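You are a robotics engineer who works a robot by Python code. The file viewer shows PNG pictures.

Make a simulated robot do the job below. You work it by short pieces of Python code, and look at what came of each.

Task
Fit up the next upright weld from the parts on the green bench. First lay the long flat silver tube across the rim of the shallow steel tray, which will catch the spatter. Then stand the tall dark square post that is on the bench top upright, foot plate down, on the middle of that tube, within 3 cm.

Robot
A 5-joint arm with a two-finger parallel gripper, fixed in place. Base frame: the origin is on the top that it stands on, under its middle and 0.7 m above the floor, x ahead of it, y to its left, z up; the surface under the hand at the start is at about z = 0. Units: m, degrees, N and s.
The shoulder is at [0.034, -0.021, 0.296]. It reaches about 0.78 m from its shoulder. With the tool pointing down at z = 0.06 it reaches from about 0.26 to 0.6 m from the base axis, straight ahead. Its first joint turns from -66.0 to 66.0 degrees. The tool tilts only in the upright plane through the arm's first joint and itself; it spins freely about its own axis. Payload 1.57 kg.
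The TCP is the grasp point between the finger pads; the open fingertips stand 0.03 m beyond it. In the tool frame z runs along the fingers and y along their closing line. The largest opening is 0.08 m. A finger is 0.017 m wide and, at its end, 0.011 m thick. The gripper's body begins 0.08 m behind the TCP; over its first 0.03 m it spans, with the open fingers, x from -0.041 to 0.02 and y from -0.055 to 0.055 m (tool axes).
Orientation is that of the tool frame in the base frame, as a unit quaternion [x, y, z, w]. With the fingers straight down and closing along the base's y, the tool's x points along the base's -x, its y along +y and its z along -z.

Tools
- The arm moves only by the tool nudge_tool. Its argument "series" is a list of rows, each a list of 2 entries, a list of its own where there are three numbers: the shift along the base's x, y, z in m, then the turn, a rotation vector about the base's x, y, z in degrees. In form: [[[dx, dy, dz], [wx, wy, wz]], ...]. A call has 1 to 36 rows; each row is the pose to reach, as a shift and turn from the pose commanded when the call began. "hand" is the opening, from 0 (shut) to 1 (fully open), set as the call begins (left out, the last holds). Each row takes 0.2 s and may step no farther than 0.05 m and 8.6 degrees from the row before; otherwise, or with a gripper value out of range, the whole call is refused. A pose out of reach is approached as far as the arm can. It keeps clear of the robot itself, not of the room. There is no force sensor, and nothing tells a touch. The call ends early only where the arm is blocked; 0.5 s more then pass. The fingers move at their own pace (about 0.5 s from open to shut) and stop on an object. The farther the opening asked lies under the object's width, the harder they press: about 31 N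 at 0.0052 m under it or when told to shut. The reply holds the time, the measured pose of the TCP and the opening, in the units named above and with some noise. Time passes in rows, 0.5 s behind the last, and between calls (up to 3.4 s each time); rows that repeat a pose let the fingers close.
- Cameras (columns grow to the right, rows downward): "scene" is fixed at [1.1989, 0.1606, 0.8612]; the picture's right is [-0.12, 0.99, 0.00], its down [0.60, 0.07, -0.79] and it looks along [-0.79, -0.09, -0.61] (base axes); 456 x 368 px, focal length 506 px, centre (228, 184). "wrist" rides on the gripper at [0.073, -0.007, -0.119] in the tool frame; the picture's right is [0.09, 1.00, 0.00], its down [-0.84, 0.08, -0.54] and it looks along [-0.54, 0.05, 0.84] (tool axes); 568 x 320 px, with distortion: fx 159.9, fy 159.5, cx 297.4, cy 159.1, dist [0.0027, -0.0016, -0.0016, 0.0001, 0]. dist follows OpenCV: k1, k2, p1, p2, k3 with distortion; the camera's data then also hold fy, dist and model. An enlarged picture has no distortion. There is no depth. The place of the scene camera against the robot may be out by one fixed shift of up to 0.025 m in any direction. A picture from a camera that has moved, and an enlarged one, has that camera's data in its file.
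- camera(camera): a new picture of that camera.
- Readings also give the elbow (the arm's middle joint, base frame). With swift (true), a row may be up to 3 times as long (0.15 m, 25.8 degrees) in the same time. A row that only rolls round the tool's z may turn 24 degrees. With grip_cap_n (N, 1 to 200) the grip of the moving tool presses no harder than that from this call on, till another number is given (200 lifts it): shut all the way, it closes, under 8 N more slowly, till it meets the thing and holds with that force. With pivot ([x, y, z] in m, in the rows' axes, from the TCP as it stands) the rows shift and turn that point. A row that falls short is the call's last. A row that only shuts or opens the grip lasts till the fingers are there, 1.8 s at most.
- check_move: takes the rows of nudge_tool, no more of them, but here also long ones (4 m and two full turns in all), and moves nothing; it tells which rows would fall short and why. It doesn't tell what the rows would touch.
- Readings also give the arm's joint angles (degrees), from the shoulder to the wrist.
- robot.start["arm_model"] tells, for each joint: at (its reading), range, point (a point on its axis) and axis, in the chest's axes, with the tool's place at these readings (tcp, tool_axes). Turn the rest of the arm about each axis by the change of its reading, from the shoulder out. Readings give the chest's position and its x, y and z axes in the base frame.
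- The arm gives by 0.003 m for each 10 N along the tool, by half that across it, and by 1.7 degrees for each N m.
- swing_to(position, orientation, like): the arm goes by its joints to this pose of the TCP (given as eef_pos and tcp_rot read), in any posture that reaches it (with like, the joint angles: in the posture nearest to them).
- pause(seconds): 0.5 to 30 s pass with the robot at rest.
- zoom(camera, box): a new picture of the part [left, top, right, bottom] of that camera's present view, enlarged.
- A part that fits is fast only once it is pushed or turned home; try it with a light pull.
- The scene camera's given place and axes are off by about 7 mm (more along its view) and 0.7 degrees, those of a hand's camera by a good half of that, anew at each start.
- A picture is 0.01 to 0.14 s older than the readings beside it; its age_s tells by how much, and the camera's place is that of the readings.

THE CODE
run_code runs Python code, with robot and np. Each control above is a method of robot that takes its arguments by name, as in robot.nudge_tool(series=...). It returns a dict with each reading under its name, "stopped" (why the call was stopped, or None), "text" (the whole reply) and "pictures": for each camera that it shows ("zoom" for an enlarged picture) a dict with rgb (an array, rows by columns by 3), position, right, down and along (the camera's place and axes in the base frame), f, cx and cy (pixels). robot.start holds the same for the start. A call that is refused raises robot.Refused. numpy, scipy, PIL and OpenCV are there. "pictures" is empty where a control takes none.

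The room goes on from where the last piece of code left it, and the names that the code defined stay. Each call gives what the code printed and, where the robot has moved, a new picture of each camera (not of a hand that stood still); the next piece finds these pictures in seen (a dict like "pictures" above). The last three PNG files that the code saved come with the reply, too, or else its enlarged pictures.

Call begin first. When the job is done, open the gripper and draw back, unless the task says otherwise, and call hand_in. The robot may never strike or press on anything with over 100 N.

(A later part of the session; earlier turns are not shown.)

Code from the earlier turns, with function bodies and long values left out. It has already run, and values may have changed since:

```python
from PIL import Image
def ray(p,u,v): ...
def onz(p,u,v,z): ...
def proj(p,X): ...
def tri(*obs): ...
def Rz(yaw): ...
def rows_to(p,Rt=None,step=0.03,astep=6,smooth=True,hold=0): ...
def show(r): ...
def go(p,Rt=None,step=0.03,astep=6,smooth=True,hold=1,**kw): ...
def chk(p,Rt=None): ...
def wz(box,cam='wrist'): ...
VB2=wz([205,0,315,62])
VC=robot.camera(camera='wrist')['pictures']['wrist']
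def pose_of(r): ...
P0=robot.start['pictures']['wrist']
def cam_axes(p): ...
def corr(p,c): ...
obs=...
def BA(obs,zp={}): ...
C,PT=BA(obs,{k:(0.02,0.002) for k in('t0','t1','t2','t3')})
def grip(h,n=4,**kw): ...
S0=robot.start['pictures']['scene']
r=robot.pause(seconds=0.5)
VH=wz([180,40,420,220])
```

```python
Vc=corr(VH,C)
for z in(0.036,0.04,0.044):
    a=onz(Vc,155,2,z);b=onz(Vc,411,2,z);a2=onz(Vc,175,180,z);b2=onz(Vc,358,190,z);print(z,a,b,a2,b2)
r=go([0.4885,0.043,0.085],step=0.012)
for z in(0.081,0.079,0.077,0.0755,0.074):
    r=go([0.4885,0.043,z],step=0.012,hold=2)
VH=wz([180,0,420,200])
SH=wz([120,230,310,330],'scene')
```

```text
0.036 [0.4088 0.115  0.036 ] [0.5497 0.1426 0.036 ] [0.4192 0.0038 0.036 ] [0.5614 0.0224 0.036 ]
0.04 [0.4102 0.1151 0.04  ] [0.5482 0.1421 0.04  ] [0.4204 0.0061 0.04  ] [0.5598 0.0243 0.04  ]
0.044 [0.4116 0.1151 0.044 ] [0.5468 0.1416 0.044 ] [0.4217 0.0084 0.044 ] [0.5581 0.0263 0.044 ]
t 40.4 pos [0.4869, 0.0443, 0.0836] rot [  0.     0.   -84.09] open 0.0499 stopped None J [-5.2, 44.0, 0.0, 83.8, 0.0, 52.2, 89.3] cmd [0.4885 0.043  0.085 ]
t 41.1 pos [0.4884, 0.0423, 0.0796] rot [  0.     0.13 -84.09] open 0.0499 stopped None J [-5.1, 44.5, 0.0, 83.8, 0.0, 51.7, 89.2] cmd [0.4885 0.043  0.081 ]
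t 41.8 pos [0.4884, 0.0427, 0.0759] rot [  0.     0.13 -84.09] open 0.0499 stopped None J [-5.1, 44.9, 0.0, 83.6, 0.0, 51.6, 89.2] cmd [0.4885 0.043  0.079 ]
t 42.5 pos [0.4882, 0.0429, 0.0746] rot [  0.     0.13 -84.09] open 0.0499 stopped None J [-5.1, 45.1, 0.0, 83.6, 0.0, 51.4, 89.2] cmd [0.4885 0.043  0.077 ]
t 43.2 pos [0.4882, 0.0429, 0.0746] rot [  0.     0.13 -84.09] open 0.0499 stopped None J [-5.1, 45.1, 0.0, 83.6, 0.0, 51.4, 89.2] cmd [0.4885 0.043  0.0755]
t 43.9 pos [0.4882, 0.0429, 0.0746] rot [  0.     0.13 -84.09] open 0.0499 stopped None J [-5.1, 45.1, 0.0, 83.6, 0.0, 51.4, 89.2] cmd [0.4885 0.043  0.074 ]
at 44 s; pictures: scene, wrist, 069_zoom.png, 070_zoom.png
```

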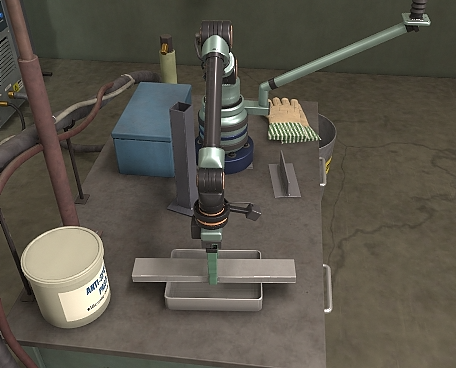

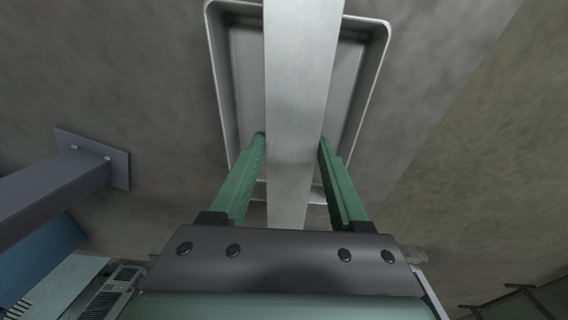

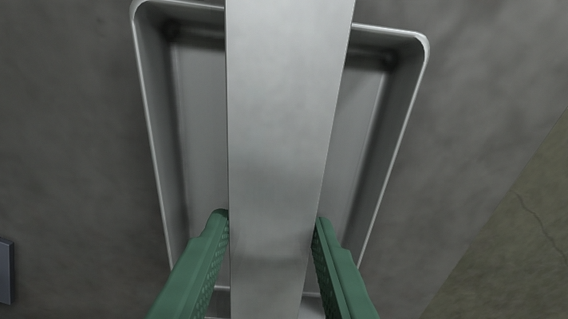

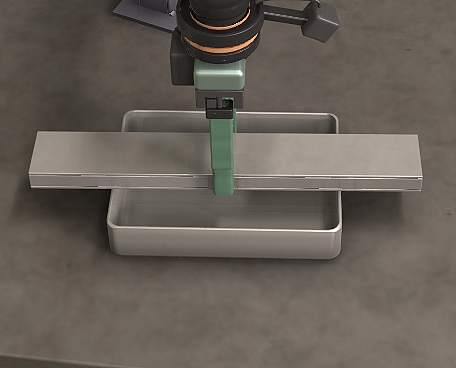

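```python
r=grip(0.7,3)
r=grip(0.95,3)
r=go([0.4885,0.043,0.22],step=0.025)
r=go([0.46,0.043,0.22],Rz(0),astep=8,hand=1.0)
r=robot.pause(seconds=0.5);show(r)
VI=wz([170,40,420,200])
SI=wz([120,230,310,330],'scene')
```

```text
t 44.9 pos [0.4876, 0.0427, 0.0736] rot [  0.     0.   -84.09] open 0.0559 stopped None J [-5.1, 45.3, 0.0, 83.8, 0.0, 51.0, 89.2] cmd [0.4885 0.043  0.074 ]
t 45.9 pos [0.4876, 0.0427, 0.0736] rot [  0.     0.13 -84.09] open 0.076 stopped None J [-5.1, 45.3, 0.0, 83.8, 0.0, 51.0, 89.2] cmd [0.4885 0.043  0.074 ]
t 48.1 pos [0.489, 0.0446, 0.2196] rot [  0.     0.   -84.09] open 0.076 stopped None J [-5.3, 31.6, 0.0, 76.0, 0.0, 72.4, 89.4] cmd [0.4885 0.043  0.22  ]
t 51.6 pos [0.4595, 0.0429, 0.2203] rot [0.   0.11 0.11] open 0.08 stopped None J [-5.3, 25.0, 0.0, 85.8, 0.0, 69.4, 5.2] cmd [0.46  0.043 0.22 ]
t 52.1 pos [0.4595, 0.0429, 0.2203] rot [0.   0.11 0.11] open 0.08 stopped None J [-5.3, 25.0, 0.0, 85.8, 0.0, 69.4, 5.2] cmd [0.46  0.043 0.22 ]
at 52 s; pictures: scene, wrist, 077_zoom.png, 078_zoom.png
```

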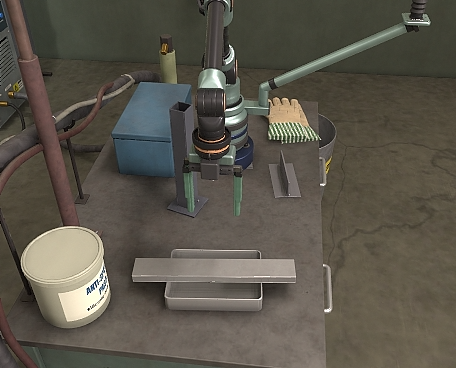

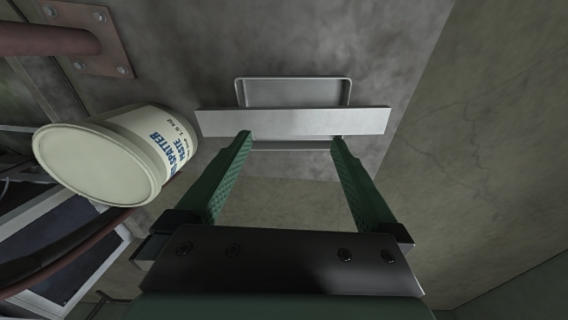

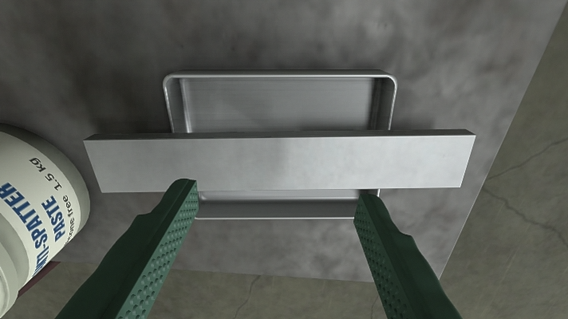

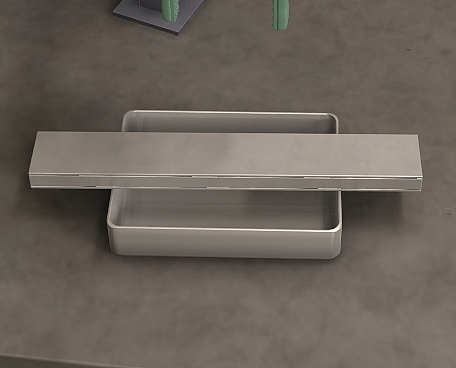

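```python
Vc=corr(VI,C)
Tt=np.array([onz(Vc,*q,0.06) for q in [(83,140.5),(476,135),(461,187),(101,192.5)]]);print(Tt,Tt.mean(0))
d=Tt[1]+Tt[2]-Tt[0]-Tt[3];print('yaw',np.degrees(np.arctan2(-d[0],d[1])))
r=go([0.42,0.043,0.38],step=0.03)
r=go([0.32,0.0,0.38],Rz(-108.2),astep=8)
chk([0.227,-0.063,0.38]);chk([0.227,-0.063,0.24])
r=go([0.227,-0.063,0.38])
r=robot.pause(seconds=0.5);show(r)
VJ=wz([200,40,400,180])
```

```text
[[ 0.4829 -0.1282  0.06  ]
 [ 0.4473  0.2124  0.06  ]
 [ 0.4959  0.2182  0.06  ]
 [ 0.5323 -0.1238  0.06  ]] [0.4896 0.0447 0.06  ]
yaw 6.031371829538361
t 54.1 pos [0.4189, 0.0431, 0.3807] rot [0.   0.11 0.  ] open 0.08 stopped None J [-6.0, 13.5, 0.0, 70.6, 0.0, 95.9, 5.9] cmd [0.42  0.043 0.38 ]
t 58.6 pos [0.3201, 0.0006, 0.3795] rot [   0.      0.   -108.14] open 0.08 stopped None J [-0.1, -10.0, 0.0, 96.9, 0.0, 93.0, 108.3] cmd [0.32 0.   0.38]
every row is in reach
every row is in reach
t 60.5 pos [0.2267, -0.0637, 0.3791] rot [   0.     -0.13 -107.98] open 0.08 stopped None J [15.6, -28.5, 0.0, 111.6, 0.0, 96.8, 92.6] cmd [ 0.227 -0.063  0.38 ]
t 61.0 pos [0.2275, -0.0632, 0.3793] rot [   0.     -0.13 -107.98] open 0.08 stopped None J [15.5, -28.4, 0.0, 111.5, 0.0, 96.8, 92.6] cmd [ 0.227 -0.063  0.38 ]
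at 61 s; pictures: scene, wrist, 086_zoom.png
```

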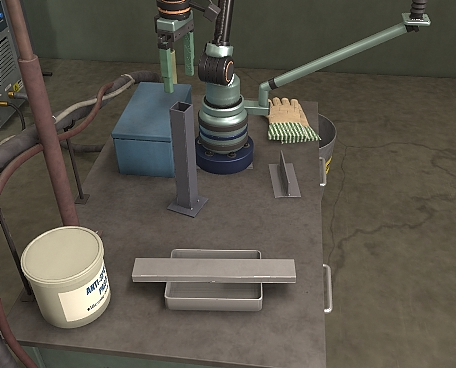

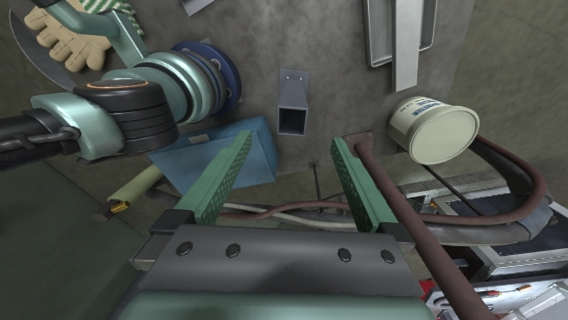

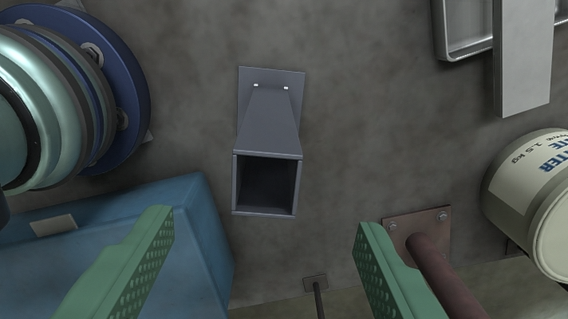

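```python
obs['p0'].append((VJ,233,150));obs['p1'].append((VJ,303.5,155));obs['p2'].append((VJ,296,219));obs['p3'].append((VJ,232,214))
obs['f0'].append((VJ,305,72))
obs['f1']=[(VJ,239,66),(VB2,453,150)]
C2,PT2=BA(obs,{k:(0.02,0.002) for k in('t0','t1','t2','t3')})
for k,v in PT2.items():print(k,v)
Pp=np.array([PT2['p%d'%i] for i in range(4)]);print(Pp.mean(0))
Vc=corr(VJ,C2)
Q=np.array([onz(Vc,*q,Pp.mean(0)[2]) for q in [(233,150),(303.5,155),(296,219),(232,214)]]);print(Q,Q.mean(0))
d=Q[1]+Q[2]-Q[0]-Q[3];print(np.degrees(np.arctan2(d[1],d[0])),np.linalg.norm(d)/2)
F=np.array([onz(Vc,*q,0.006) for q in [(239,66),(305,72)]]);print(F,np.linalg.norm(F[1]-F[0]),F.mean(0))
```

```text
c [ 0.0039 -0.0007  0.0005] [-0.3131  0.3055  0.2518] rms 0.8433662063911183
t0 [ 0.3341 -0.021   0.0196]
t1 [0.2998 0.3164 0.0198]
t2 [0.3484 0.3213 0.0203]
t3 [ 0.3828 -0.0153  0.0206]
r0 [ 0.428  -0.0637  0.0374]
r1 [0.4075 0.1361 0.0404]
r2 [0.5472 0.1487 0.0366]
f0 [ 0.2747 -0.0393  0.0062]
p0 [ 0.2136 -0.0397  0.2894]
p1 [ 0.2509 -0.0518  0.2891]
p2 [ 0.2394 -0.0882  0.2919]
p3 [ 0.2022 -0.0763  0.2915]
f1 [ 0.1945 -0.0174 -0.0659]
[ 0.2265 -0.064   0.2905]
[[ 0.2136 -0.0399  0.2905]
 [ 0.2512 -0.0515  0.2905]
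 [ 0.2394 -0.089   0.2905]
 [ 0.2018 -0.0767  0.2905]] [ 0.2265 -0.0643  0.2905]
-17.611793276861455 0.03945794337992334
[[ 0.2011 -0.0142  0.006 ]
 [ 0.2756 -0.0378  0.006 ]] 0.07813780812226867 [ 0.2383 -0.026   0.006 ]
at 61 s; pictures: none, as the robot has not moved
```

```python
r=go([0.2265,-0.064,0.335],Rz(-107.7),step=0.015)
r=robot.pause(seconds=1.0);show(r)
VK=wz([200,40,400,180])
print([proj(corr(VK,C2),q) for q in Q])
```

```text
t 62.3 pos [0.2261, -0.0633, 0.3358] rot [   0.13    0.   -107.66] open 0.08 stopped None J [15.6, -29.9, 0.0, 120.8, 0.0, 89.0, 92.1] cmd [ 0.2265 -0.064   0.335 ]
t 63.3 pos [0.2261, -0.0633, 0.3359] rot [   0.13    0.   -107.66] open 0.08 stopped None J [15.6, -29.9, 0.0, 120.8, 0.0, 89.0, 92.1] cmd [ 0.2265 -0.064   0.335 ]
[array([229.2637, 177.0781]), array([315.1503, 183.7872]), array([304.1125, 256.884 ]), array([227.7012, 250.5892])]
at 63 s; pictures: scene, wrist, 090_zoom.png
```

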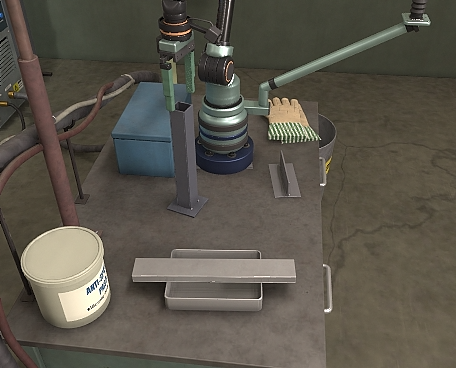

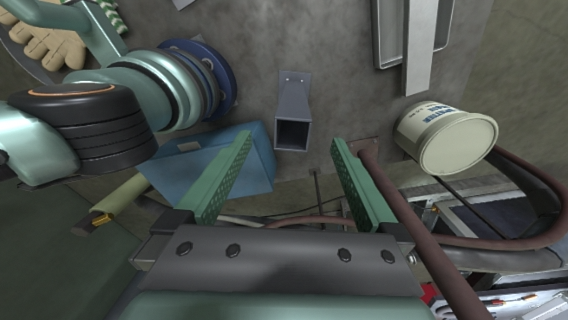

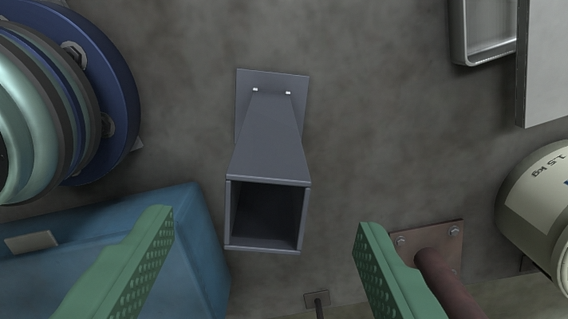

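```python
r=go([0.2257,-0.0636,0.25],step=0.015)
r=robot.pause(seconds=0.5);show(r)
VK=wz([190,40,410,240])
SK=wz([130,40,260,230],'scene')
```

```text
t 65.3 pos [0.2256, -0.0623, 0.2491] rot [   0.13    0.   -107.66] open 0.08 stopped None J [15.5, -28.3, 0.0, 136.1, 0.0, 72.1, 92.1] cmd [ 0.2257 -0.0636  0.25  ]
t 65.8 pos [0.2256, -0.0624, 0.2494] rot [   0.13    0.   -107.66] open 0.08 stopped None J [15.5, -28.3, 0.0, 136.1, 0.0, 72.2, 92.1] cmd [ 0.2257 -0.0636  0.25  ]
at 66 s; pictures: scene, wrist, 094_zoom.png, 095_zoom.png
```

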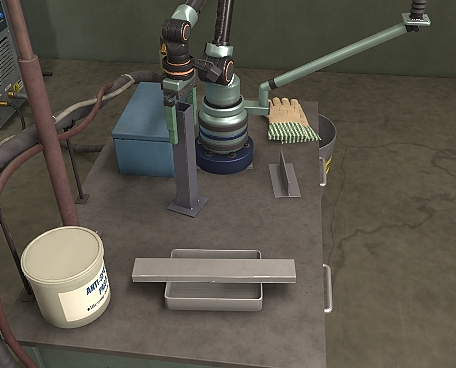

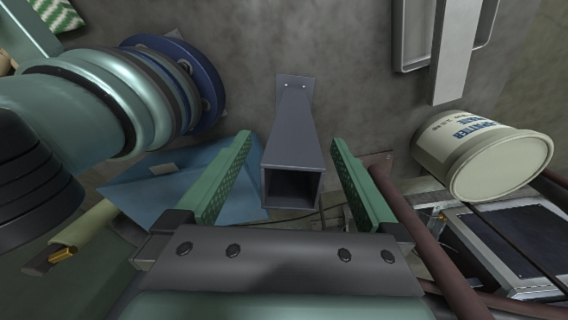

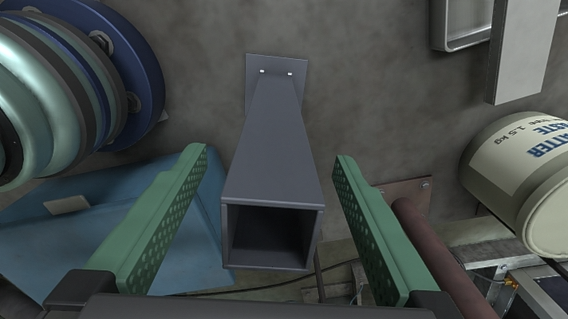

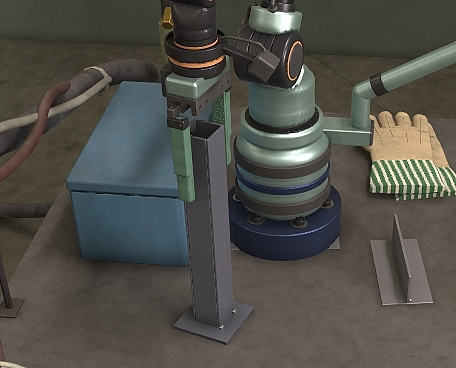

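```python
r=grip(0.58,3)
r=grip(0.0,5)
rg=r
VL0=wz([230,50,360,220])
r=go([0.2257,-0.0636,0.268],step=0.006)
r=robot.pause(seconds=1.0);show(r)
VL1=wz([230,50,360,220])
SK=wz([130,40,260,230],'scene')
```

```text
t 66.8 pos [0.2256, -0.0624, 0.2494] rot [   0.13    0.   -107.66] open 0.0469 stopped None J [15.5, -28.3, 0.0, 136.1, 0.0, 72.2, 92.1] cmd [ 0.2257 -0.0636  0.25  ]
t 68.2 pos [0.2259, -0.0625, 0.2494] rot [   0.      0.13 -107.66] open 0.0401 stopped None J [15.5, -28.2, 0.0, 136.0, 0.0, 72.2, 92.1] cmd [ 0.2257 -0.0636  0.25  ]
t 69.5 pos [0.2249, -0.0631, 0.268] rot [   0.      0.13 -107.66] open 0.0401 stopped None J [15.8, -29.5, 0.0, 133.3, 0.0, 76.2, 91.9] cmd [ 0.2257 -0.0636  0.268 ]
t 70.5 pos [0.2249, -0.0631, 0.2675] rot [   0.      0.13 -107.66] open 0.0401 stopped None J [15.8, -29.5, 0.0, 133.3, 0.0, 76.1, 91.9] cmd [ 0.2257 -0.0636  0.268 ]
at 71 s; pictures: scene, wrist, 099_zoom.png, 102_zoom.png, 103_zoom.png
```

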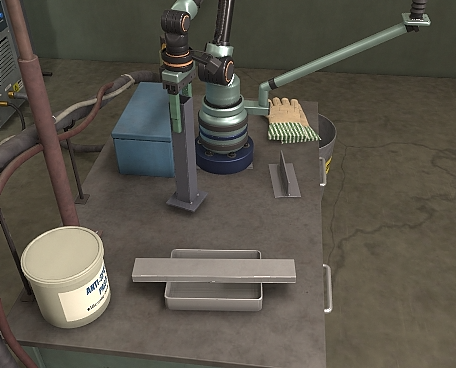

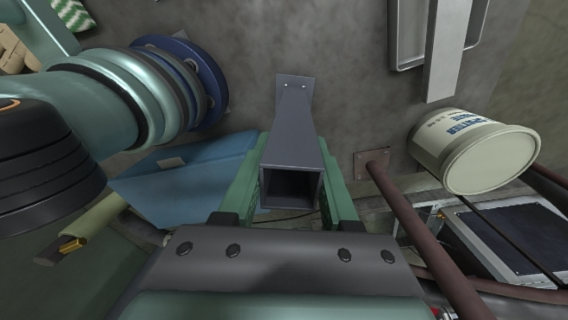

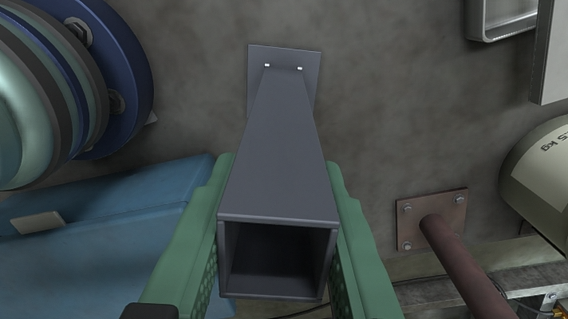

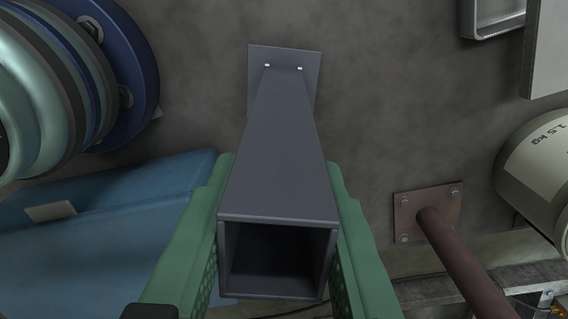

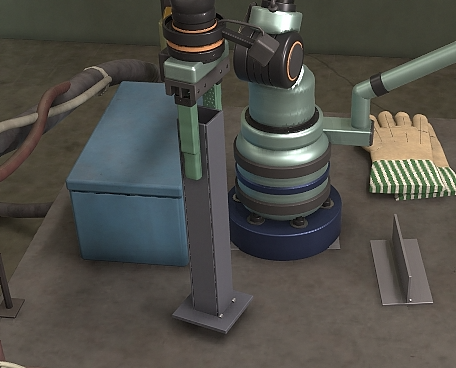

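```python
chk([0.489,0.044,0.345],Rz(-84.0))
r=go([0.24,-0.06,0.345],step=0.015)
r=go([0.489,0.044,0.345],Rz(-84.0),step=0.016)
r=robot.pause(seconds=1.0);show(r)
VM=wz([230,50,360,220])
VM2=wz([245,20,355,120])
SM=wz([120,215,310,330],'scene')
```

```text
every row is in reach
t 72.4 pos [0.241, -0.06, 0.3456] rot [   0.      0.13 -107.66] open 0.0401 stopped None J [13.9, -26.7, 0.0, 116.8, 0.0, 89.8, 93.7] cmd [ 0.24  -0.06   0.345]
t 78.1 pos [0.4879, 0.0461, 0.3441] rot [  0.13  -0.13 -84.09] open 0.0401 stopped None J [-5.3, 30.7, 0.0, 53.6, 0.0, 95.5, 89.4] cmd [0.489 0.044 0.345]
t 79.1 pos [0.488, 0.0461, 0.3442] rot [  0.13  -0.25 -84.25] open 0.0401 stopped None J [-5.3, 30.7, 0.0, 53.6, 0.0, 95.5, 89.4] cmd [0.489 0.044 0.345]
at 79 s; pictures: scene, wrist, 109_zoom.png, 110_zoom.png, 111_zoom.png
```

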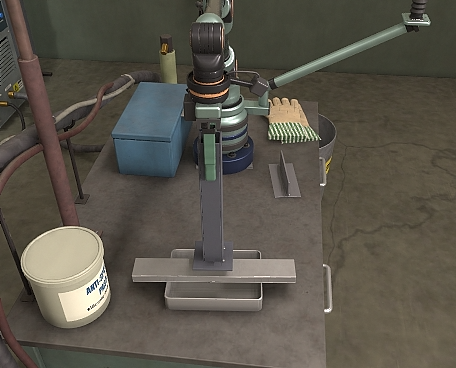

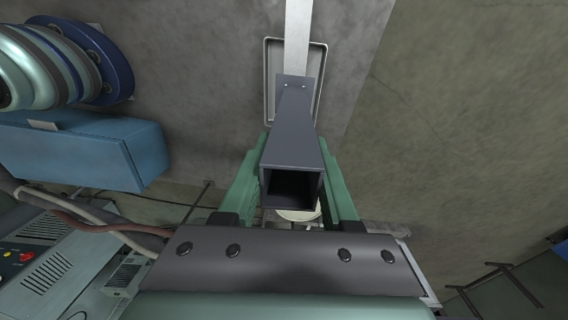

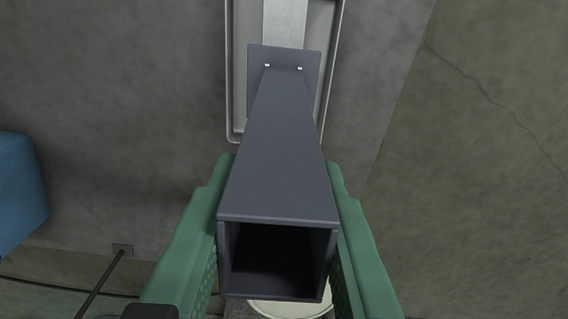

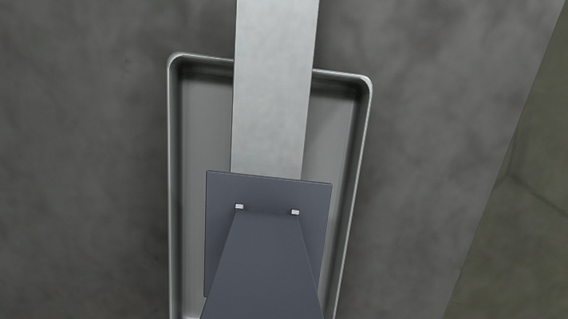

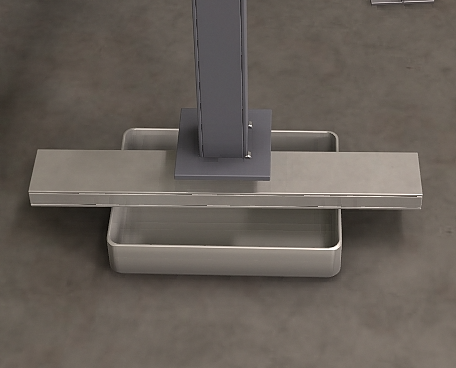

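```python
Vc=corr(VM2,C2)
f=np.array([onz(Vc,*q,0.3442-0.2494+0.006) for q in [(207,170),(332.5,183)]]);print('foot edge',f,f.mean(0),np.linalg.norm(f[1]-f[0]))
e=(f[1]-f[0])/np.linalg.norm(f[1]-f[0]);n=np.array([e[1],-e[0],0]);print('foot centre',f.mean(0)+n*np.linalg.norm(f[1]-f[0])/2,np.degrees(np.arctan2(e[1],e[0])))
t=np.array([onz(Vc,*q,0.06) for q in [(231,168),(301,176),(236.5,3),(319,8)]]);print(t,t[:2].mean(0),t[2:].mean(0))
print('lateral off',(f.mean(0)-t[:2].mean(0))@e)
r=go([0.489,0.044,0.316],step=0.008)
r=robot.pause(seconds=0.7);show(r)
VM2=wz([245,20,355,120])
SM=wz([120,215,310,330],'scene')
```

```text
foot edge [[0.4469 0.0798 0.1008]
 [0.5257 0.0878 0.1008]] [0.4863 0.0838 0.1008] 0.07921940025117018
foot centre [0.4903 0.0444 0.1008] 5.788260748650231
[[0.4594 0.0799 0.06  ]
 [0.5082 0.0844 0.06  ]
 [0.4498 0.1672 0.06  ]
 [0.499  0.1746 0.06  ]] [0.4838 0.0822 0.06  ] [0.4744 0.1709 0.06  ]
lateral off 0.0026639870757964373
t 80.5 pos [0.4889, 0.0447, 0.3145] rot [ -0.13   0.25 -84.25] open 0.0401 stopped None J [-5.3, 29.8, 0.0, 60.6, 0.0, 89.8, 89.4] cmd [0.489 0.044 0.316]
t 81.2 pos [0.4888, 0.0447, 0.3149] rot [ -0.13   0.25 -84.25] open 0.0401 stopped None J [-5.3, 29.8, 0.0, 60.5, 0.0, 89.9, 89.4] cmd [0.489 0.044 0.316]
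at 81 s; pictures: scene, wrist, 115_zoom.png, 116_zoom.png
```

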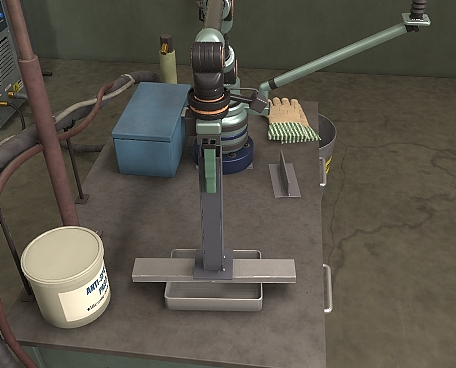

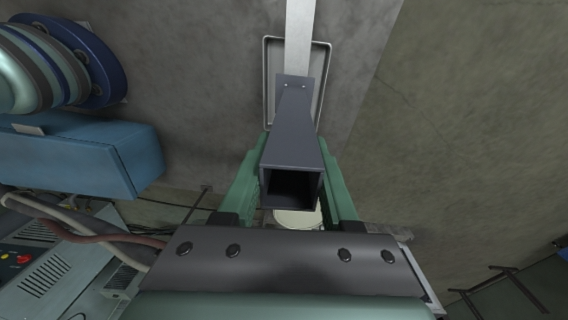

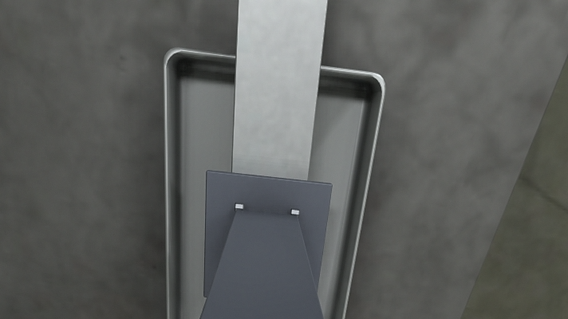

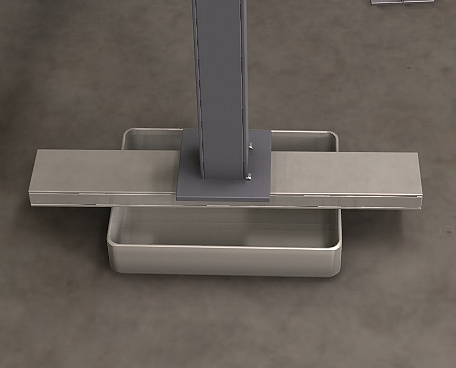

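```python
for z in(0.313,0.311,0.3095,0.308,0.3065):
    r=go([0.489,0.0445,z],step=0.012,hold=2)
VM2=wz([245,20,355,120])
SM=wz([175,235,255,300],'scene')
```

```text
t 81.9 pos [0.4895, 0.0443, 0.3124] rot [ -0.13   0.25 -84.25] open 0.0401 stopped None J [-5.3, 29.8, 0.0, 61.0, 0.0, 89.4, 89.4] cmd [0.489  0.0445 0.313 ]
t 82.6 pos [0.4896, 0.0446, 0.3096] rot [ -0.13   0.25 -84.25] open 0.0401 stopped None J [-5.3, 29.8, 0.0, 61.3, 0.0, 89.0, 89.4] cmd [0.489  0.0445 0.311 ]
t 83.3 pos [0.4899, 0.0449, 0.3095] rot [ -0.25   0.25 -84.25] open 0.0401 stopped None J [-5.3, 30.2, 0.0, 60.8, 0.0, 89.2, 89.5] cmd [0.489  0.0445 0.3095]
t 84.0 pos [0.49, 0.0469, 0.3097] rot [ -0.13   0.25 -84.25] open 0.0401 stopped None J [-5.3, 30.1, 0.0, 61.0, 0.0, 89.1, 89.6] cmd [0.489  0.0445 0.308 ]
t 84.7 pos [0.489, 0.0451, 0.3085] rot [  0.     0.13 -84.16] open 0.0401 stopped None J [-5.3, 29.8, 0.0, 61.5, 0.0, 88.7, 89.6] cmd [0.489  0.0445 0.3065]
at 85 s; pictures: scene, wrist, 123_zoom.png, 124_zoom.png
```

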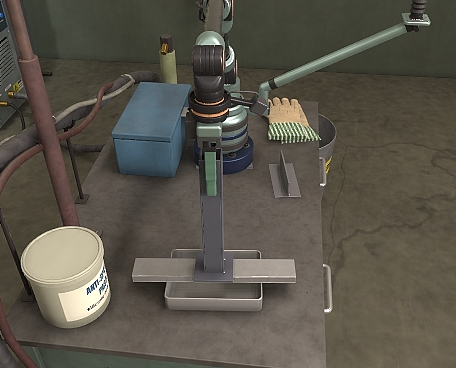

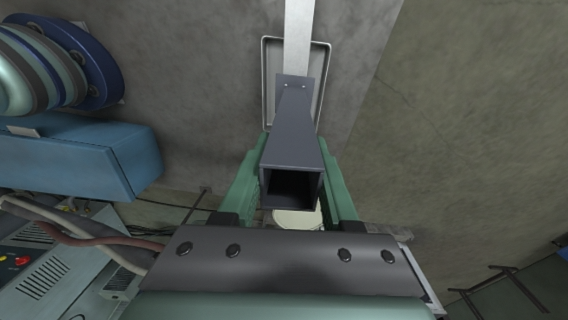

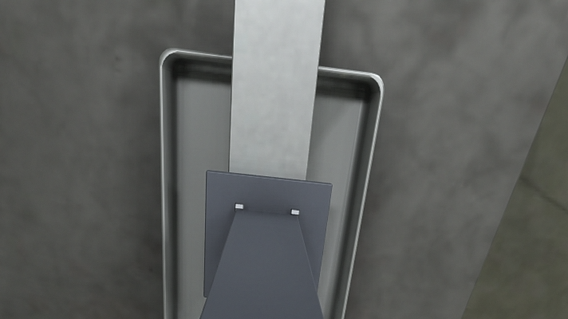

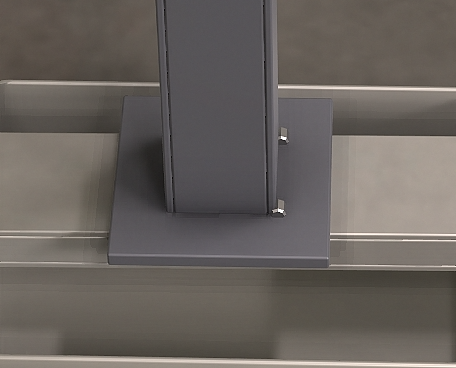

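```python
r=grip(0.55,4)
r=grip(0.7,3)
r=grip(1.0,3)
r=robot.pause(seconds=1.5);show(r)
chk([0.489,0.0445,0.40])
VN=wz([230,50,360,220])
SN=wz([120,110,310,330],'scene')
```

```text
t 85.9 pos [0.4899, 0.0455, 0.3063] rot [  0.     0.13 -84.16] open 0.0439 stopped None J [-5.3, 29.7, 0.0, 62.4, 0.0, 87.9, 89.6] cmd [0.489  0.0445 0.3065]
t 87.1 pos [0.4899, 0.0455, 0.3063] rot [  0.     0.13 -84.16] open 0.056 stopped None J [-5.3, 29.7, 0.0, 62.3, 0.0, 88.0, 89.6] cmd [0.489  0.0445 0.3065]
t 88.1 pos [0.4899, 0.0455, 0.3063] rot [  0.     0.13 -84.16] open 0.0803 stopped None J [-5.3, 29.7, 0.0, 62.3, 0.0, 88.0, 89.6] cmd [0.489  0.0445 0.3065]
t 89.6 pos [0.4899, 0.0454, 0.3063] rot [  0.     0.13 -84.16] open 0.0803 stopped None J [-5.3, 29.7, 0.0, 62.3, 0.0, 88.0, 89.6] cmd [0.489  0.0445 0.3065]
every row is in reach
at 90 s; pictures: scene, wrist, 131_zoom.png, 132_zoom.png
```

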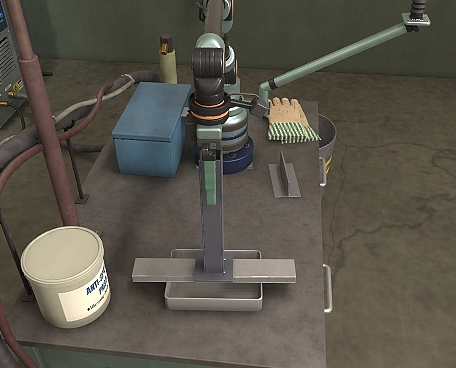

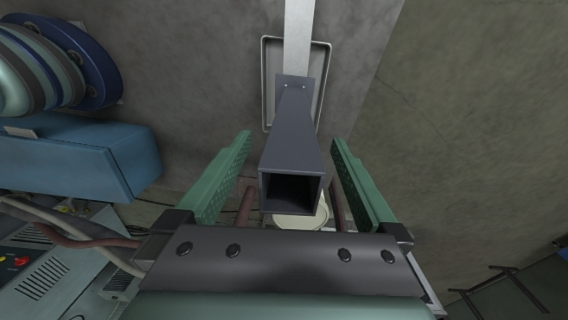

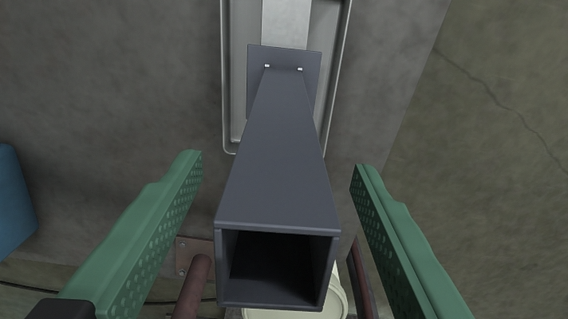

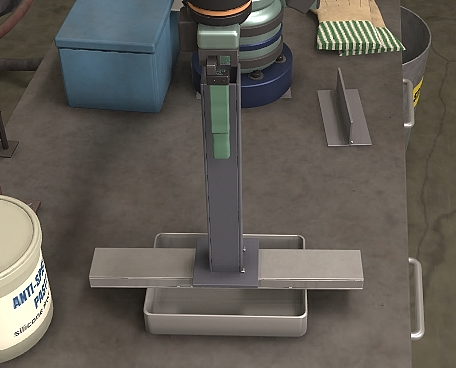

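```python
r=go([0.489,0.0445,0.40],step=0.012)
VO=wz([200,20,400,180])
r=go([0.46,0.125,0.405],step=0.02)
r=go([0.31,0.14,0.42],Rz(0),astep=8)
r=robot.pause(seconds=5);show(r)
VP=wz([150,60,380,200])
SP=wz([120,120,310,330],'scene')
```

```text
t 92.5 pos [0.4881, 0.045, 0.3985] rot [ -0.13   0.13 -84.16] open 0.0803 stopped None J [-5.3, 37.6, 0.0, 31.9, 0.0, 110.6, 89.5] cmd [0.489  0.0445 0.4   ]
t 94.4 pos [0.4591, 0.127, 0.4043] rot [  0.     0.13 -84.16] open 0.0803 stopped None J [-15.4, 32.2, 0.0, 39.6, 0.0, 108.3, 99.7] cmd [0.46  0.125 0.405]
t 97.9 pos [0.3112, 0.1407, 0.4194] rot [ 0.11 -0.23  0.23] open 0.0803 stopped None J [-24.3, -3.7, 0.0, 83.0, 0.0, 100.5, 24.2] cmd [0.31 0.14 0.42]
t 102.9 pos [0.3113, 0.1407, 0.4193] rot [ 0.11 -0.11  0.11] open 0.0803 stopped None J [-24.3, -3.6, 0.0, 82.9, 0.0, 100.6, 24.3] cmd [0.31 0.14 0.42]
at 103 s; pictures: scene, wrist, 135_zoom.png, 139_zoom.png, 140_zoom.png
```

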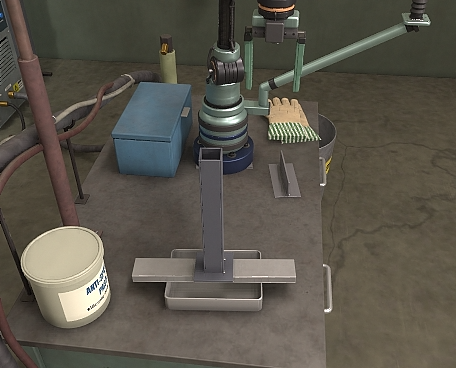

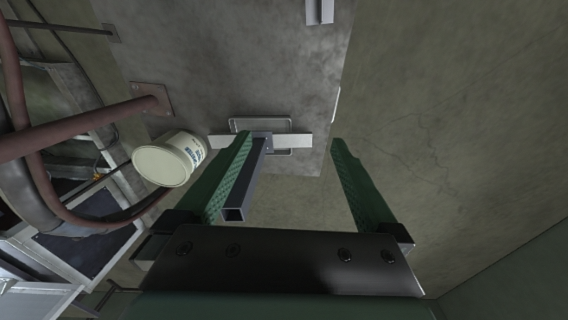

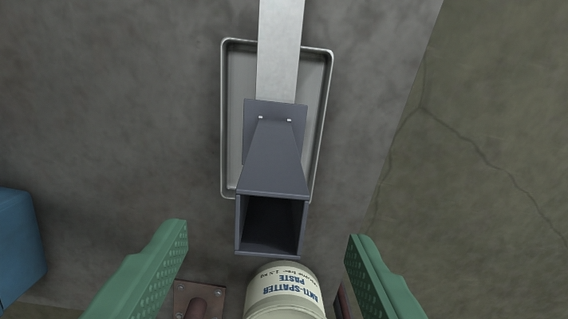

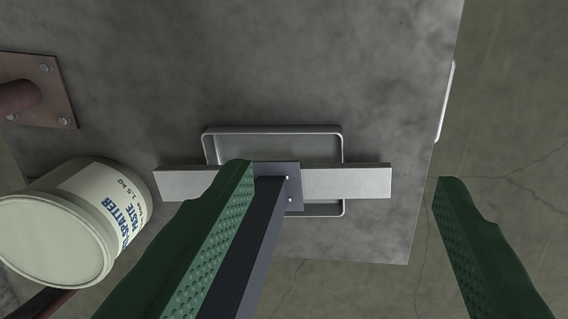

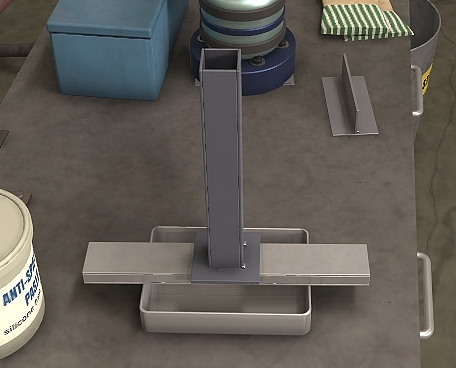

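```python
r=robot.pause(seconds=5)
SQ=wz([125,235,305,320],'scene')
tb=np.array([onz(SP,*q,0.06) for q in [(88,242),(367,244),(369.5,276),(83,273)]]).mean(0)
ft=np.array([onz(SP,*q,0.066) for q in [(195,232),(260,233),(259.5,279),(191,278)]]).mean(0)
print('scene: foot - tube centre',ft-tb)
Vc=corr(VP,C2)
tb=np.array([onz(Vc,*q,0.06) for q in [(153,170),(391.5,167),(390,197),(163,201)]]).mean(0)
fe=np.array([onz(Vc,*q,0.066) for q in [(299,162),(303,211)]]);print(fe)
print('wrist: foot - tube centre',fe.mean(0)-0.04*np.array([-np.sin(.1),np.cos(.1),0])-tb)
now=robot.camera(camera='scene')['pictures']['scene']['rgb']
dif=np.abs(now.astype(int)-S0['rgb'].astype(int)).max(2)
Image.fromarray(np.hstack([S0['rgb'],now,np.repeat(np.clip(dif*4,0,255).astype('uint8')[...,None],3,2)])).save('cmp.png')
```

```text
scene: foot - tube centre [-0.0003 -0.0003  0.006 ]
[[0.446  0.0779 0.066 ]
 [0.5251 0.0842 0.066 ]]
wrist: foot - tube centre [ 0.003  -0.0005  0.006 ]
at 108 s; pictures: scene, wrist, cmp.png
```

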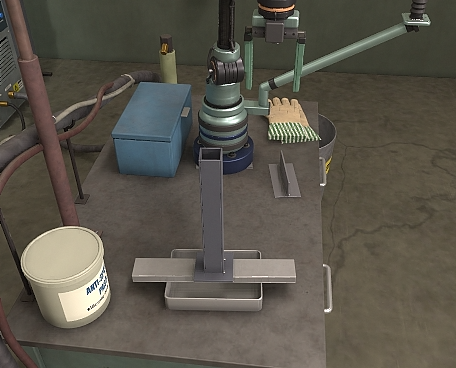

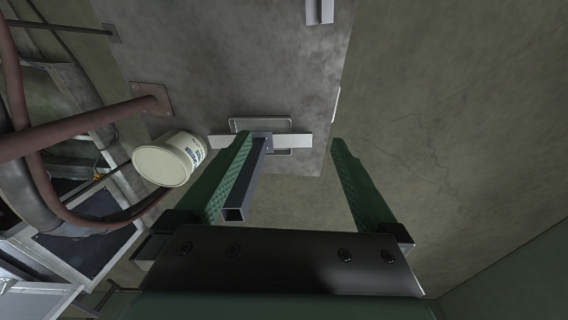

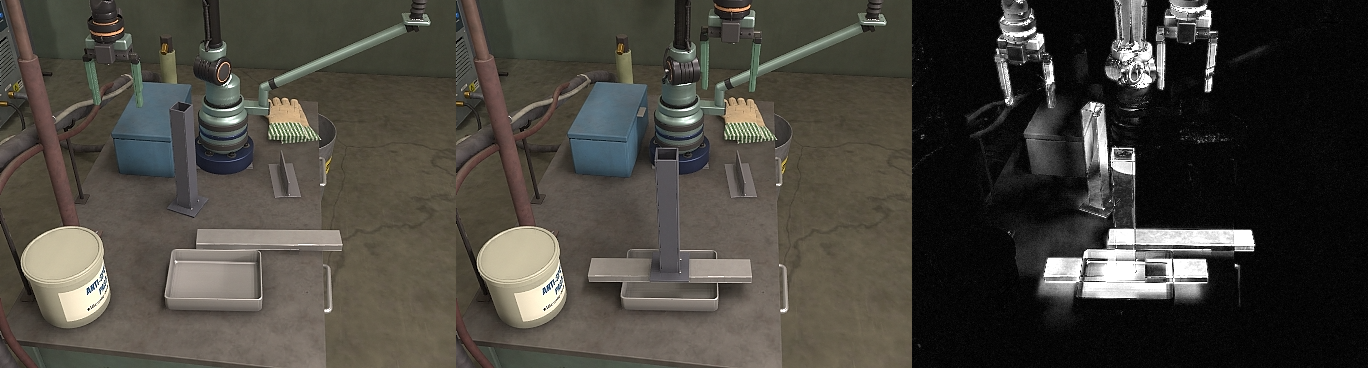

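Request:
hand_in()

```text
Handed in.
```

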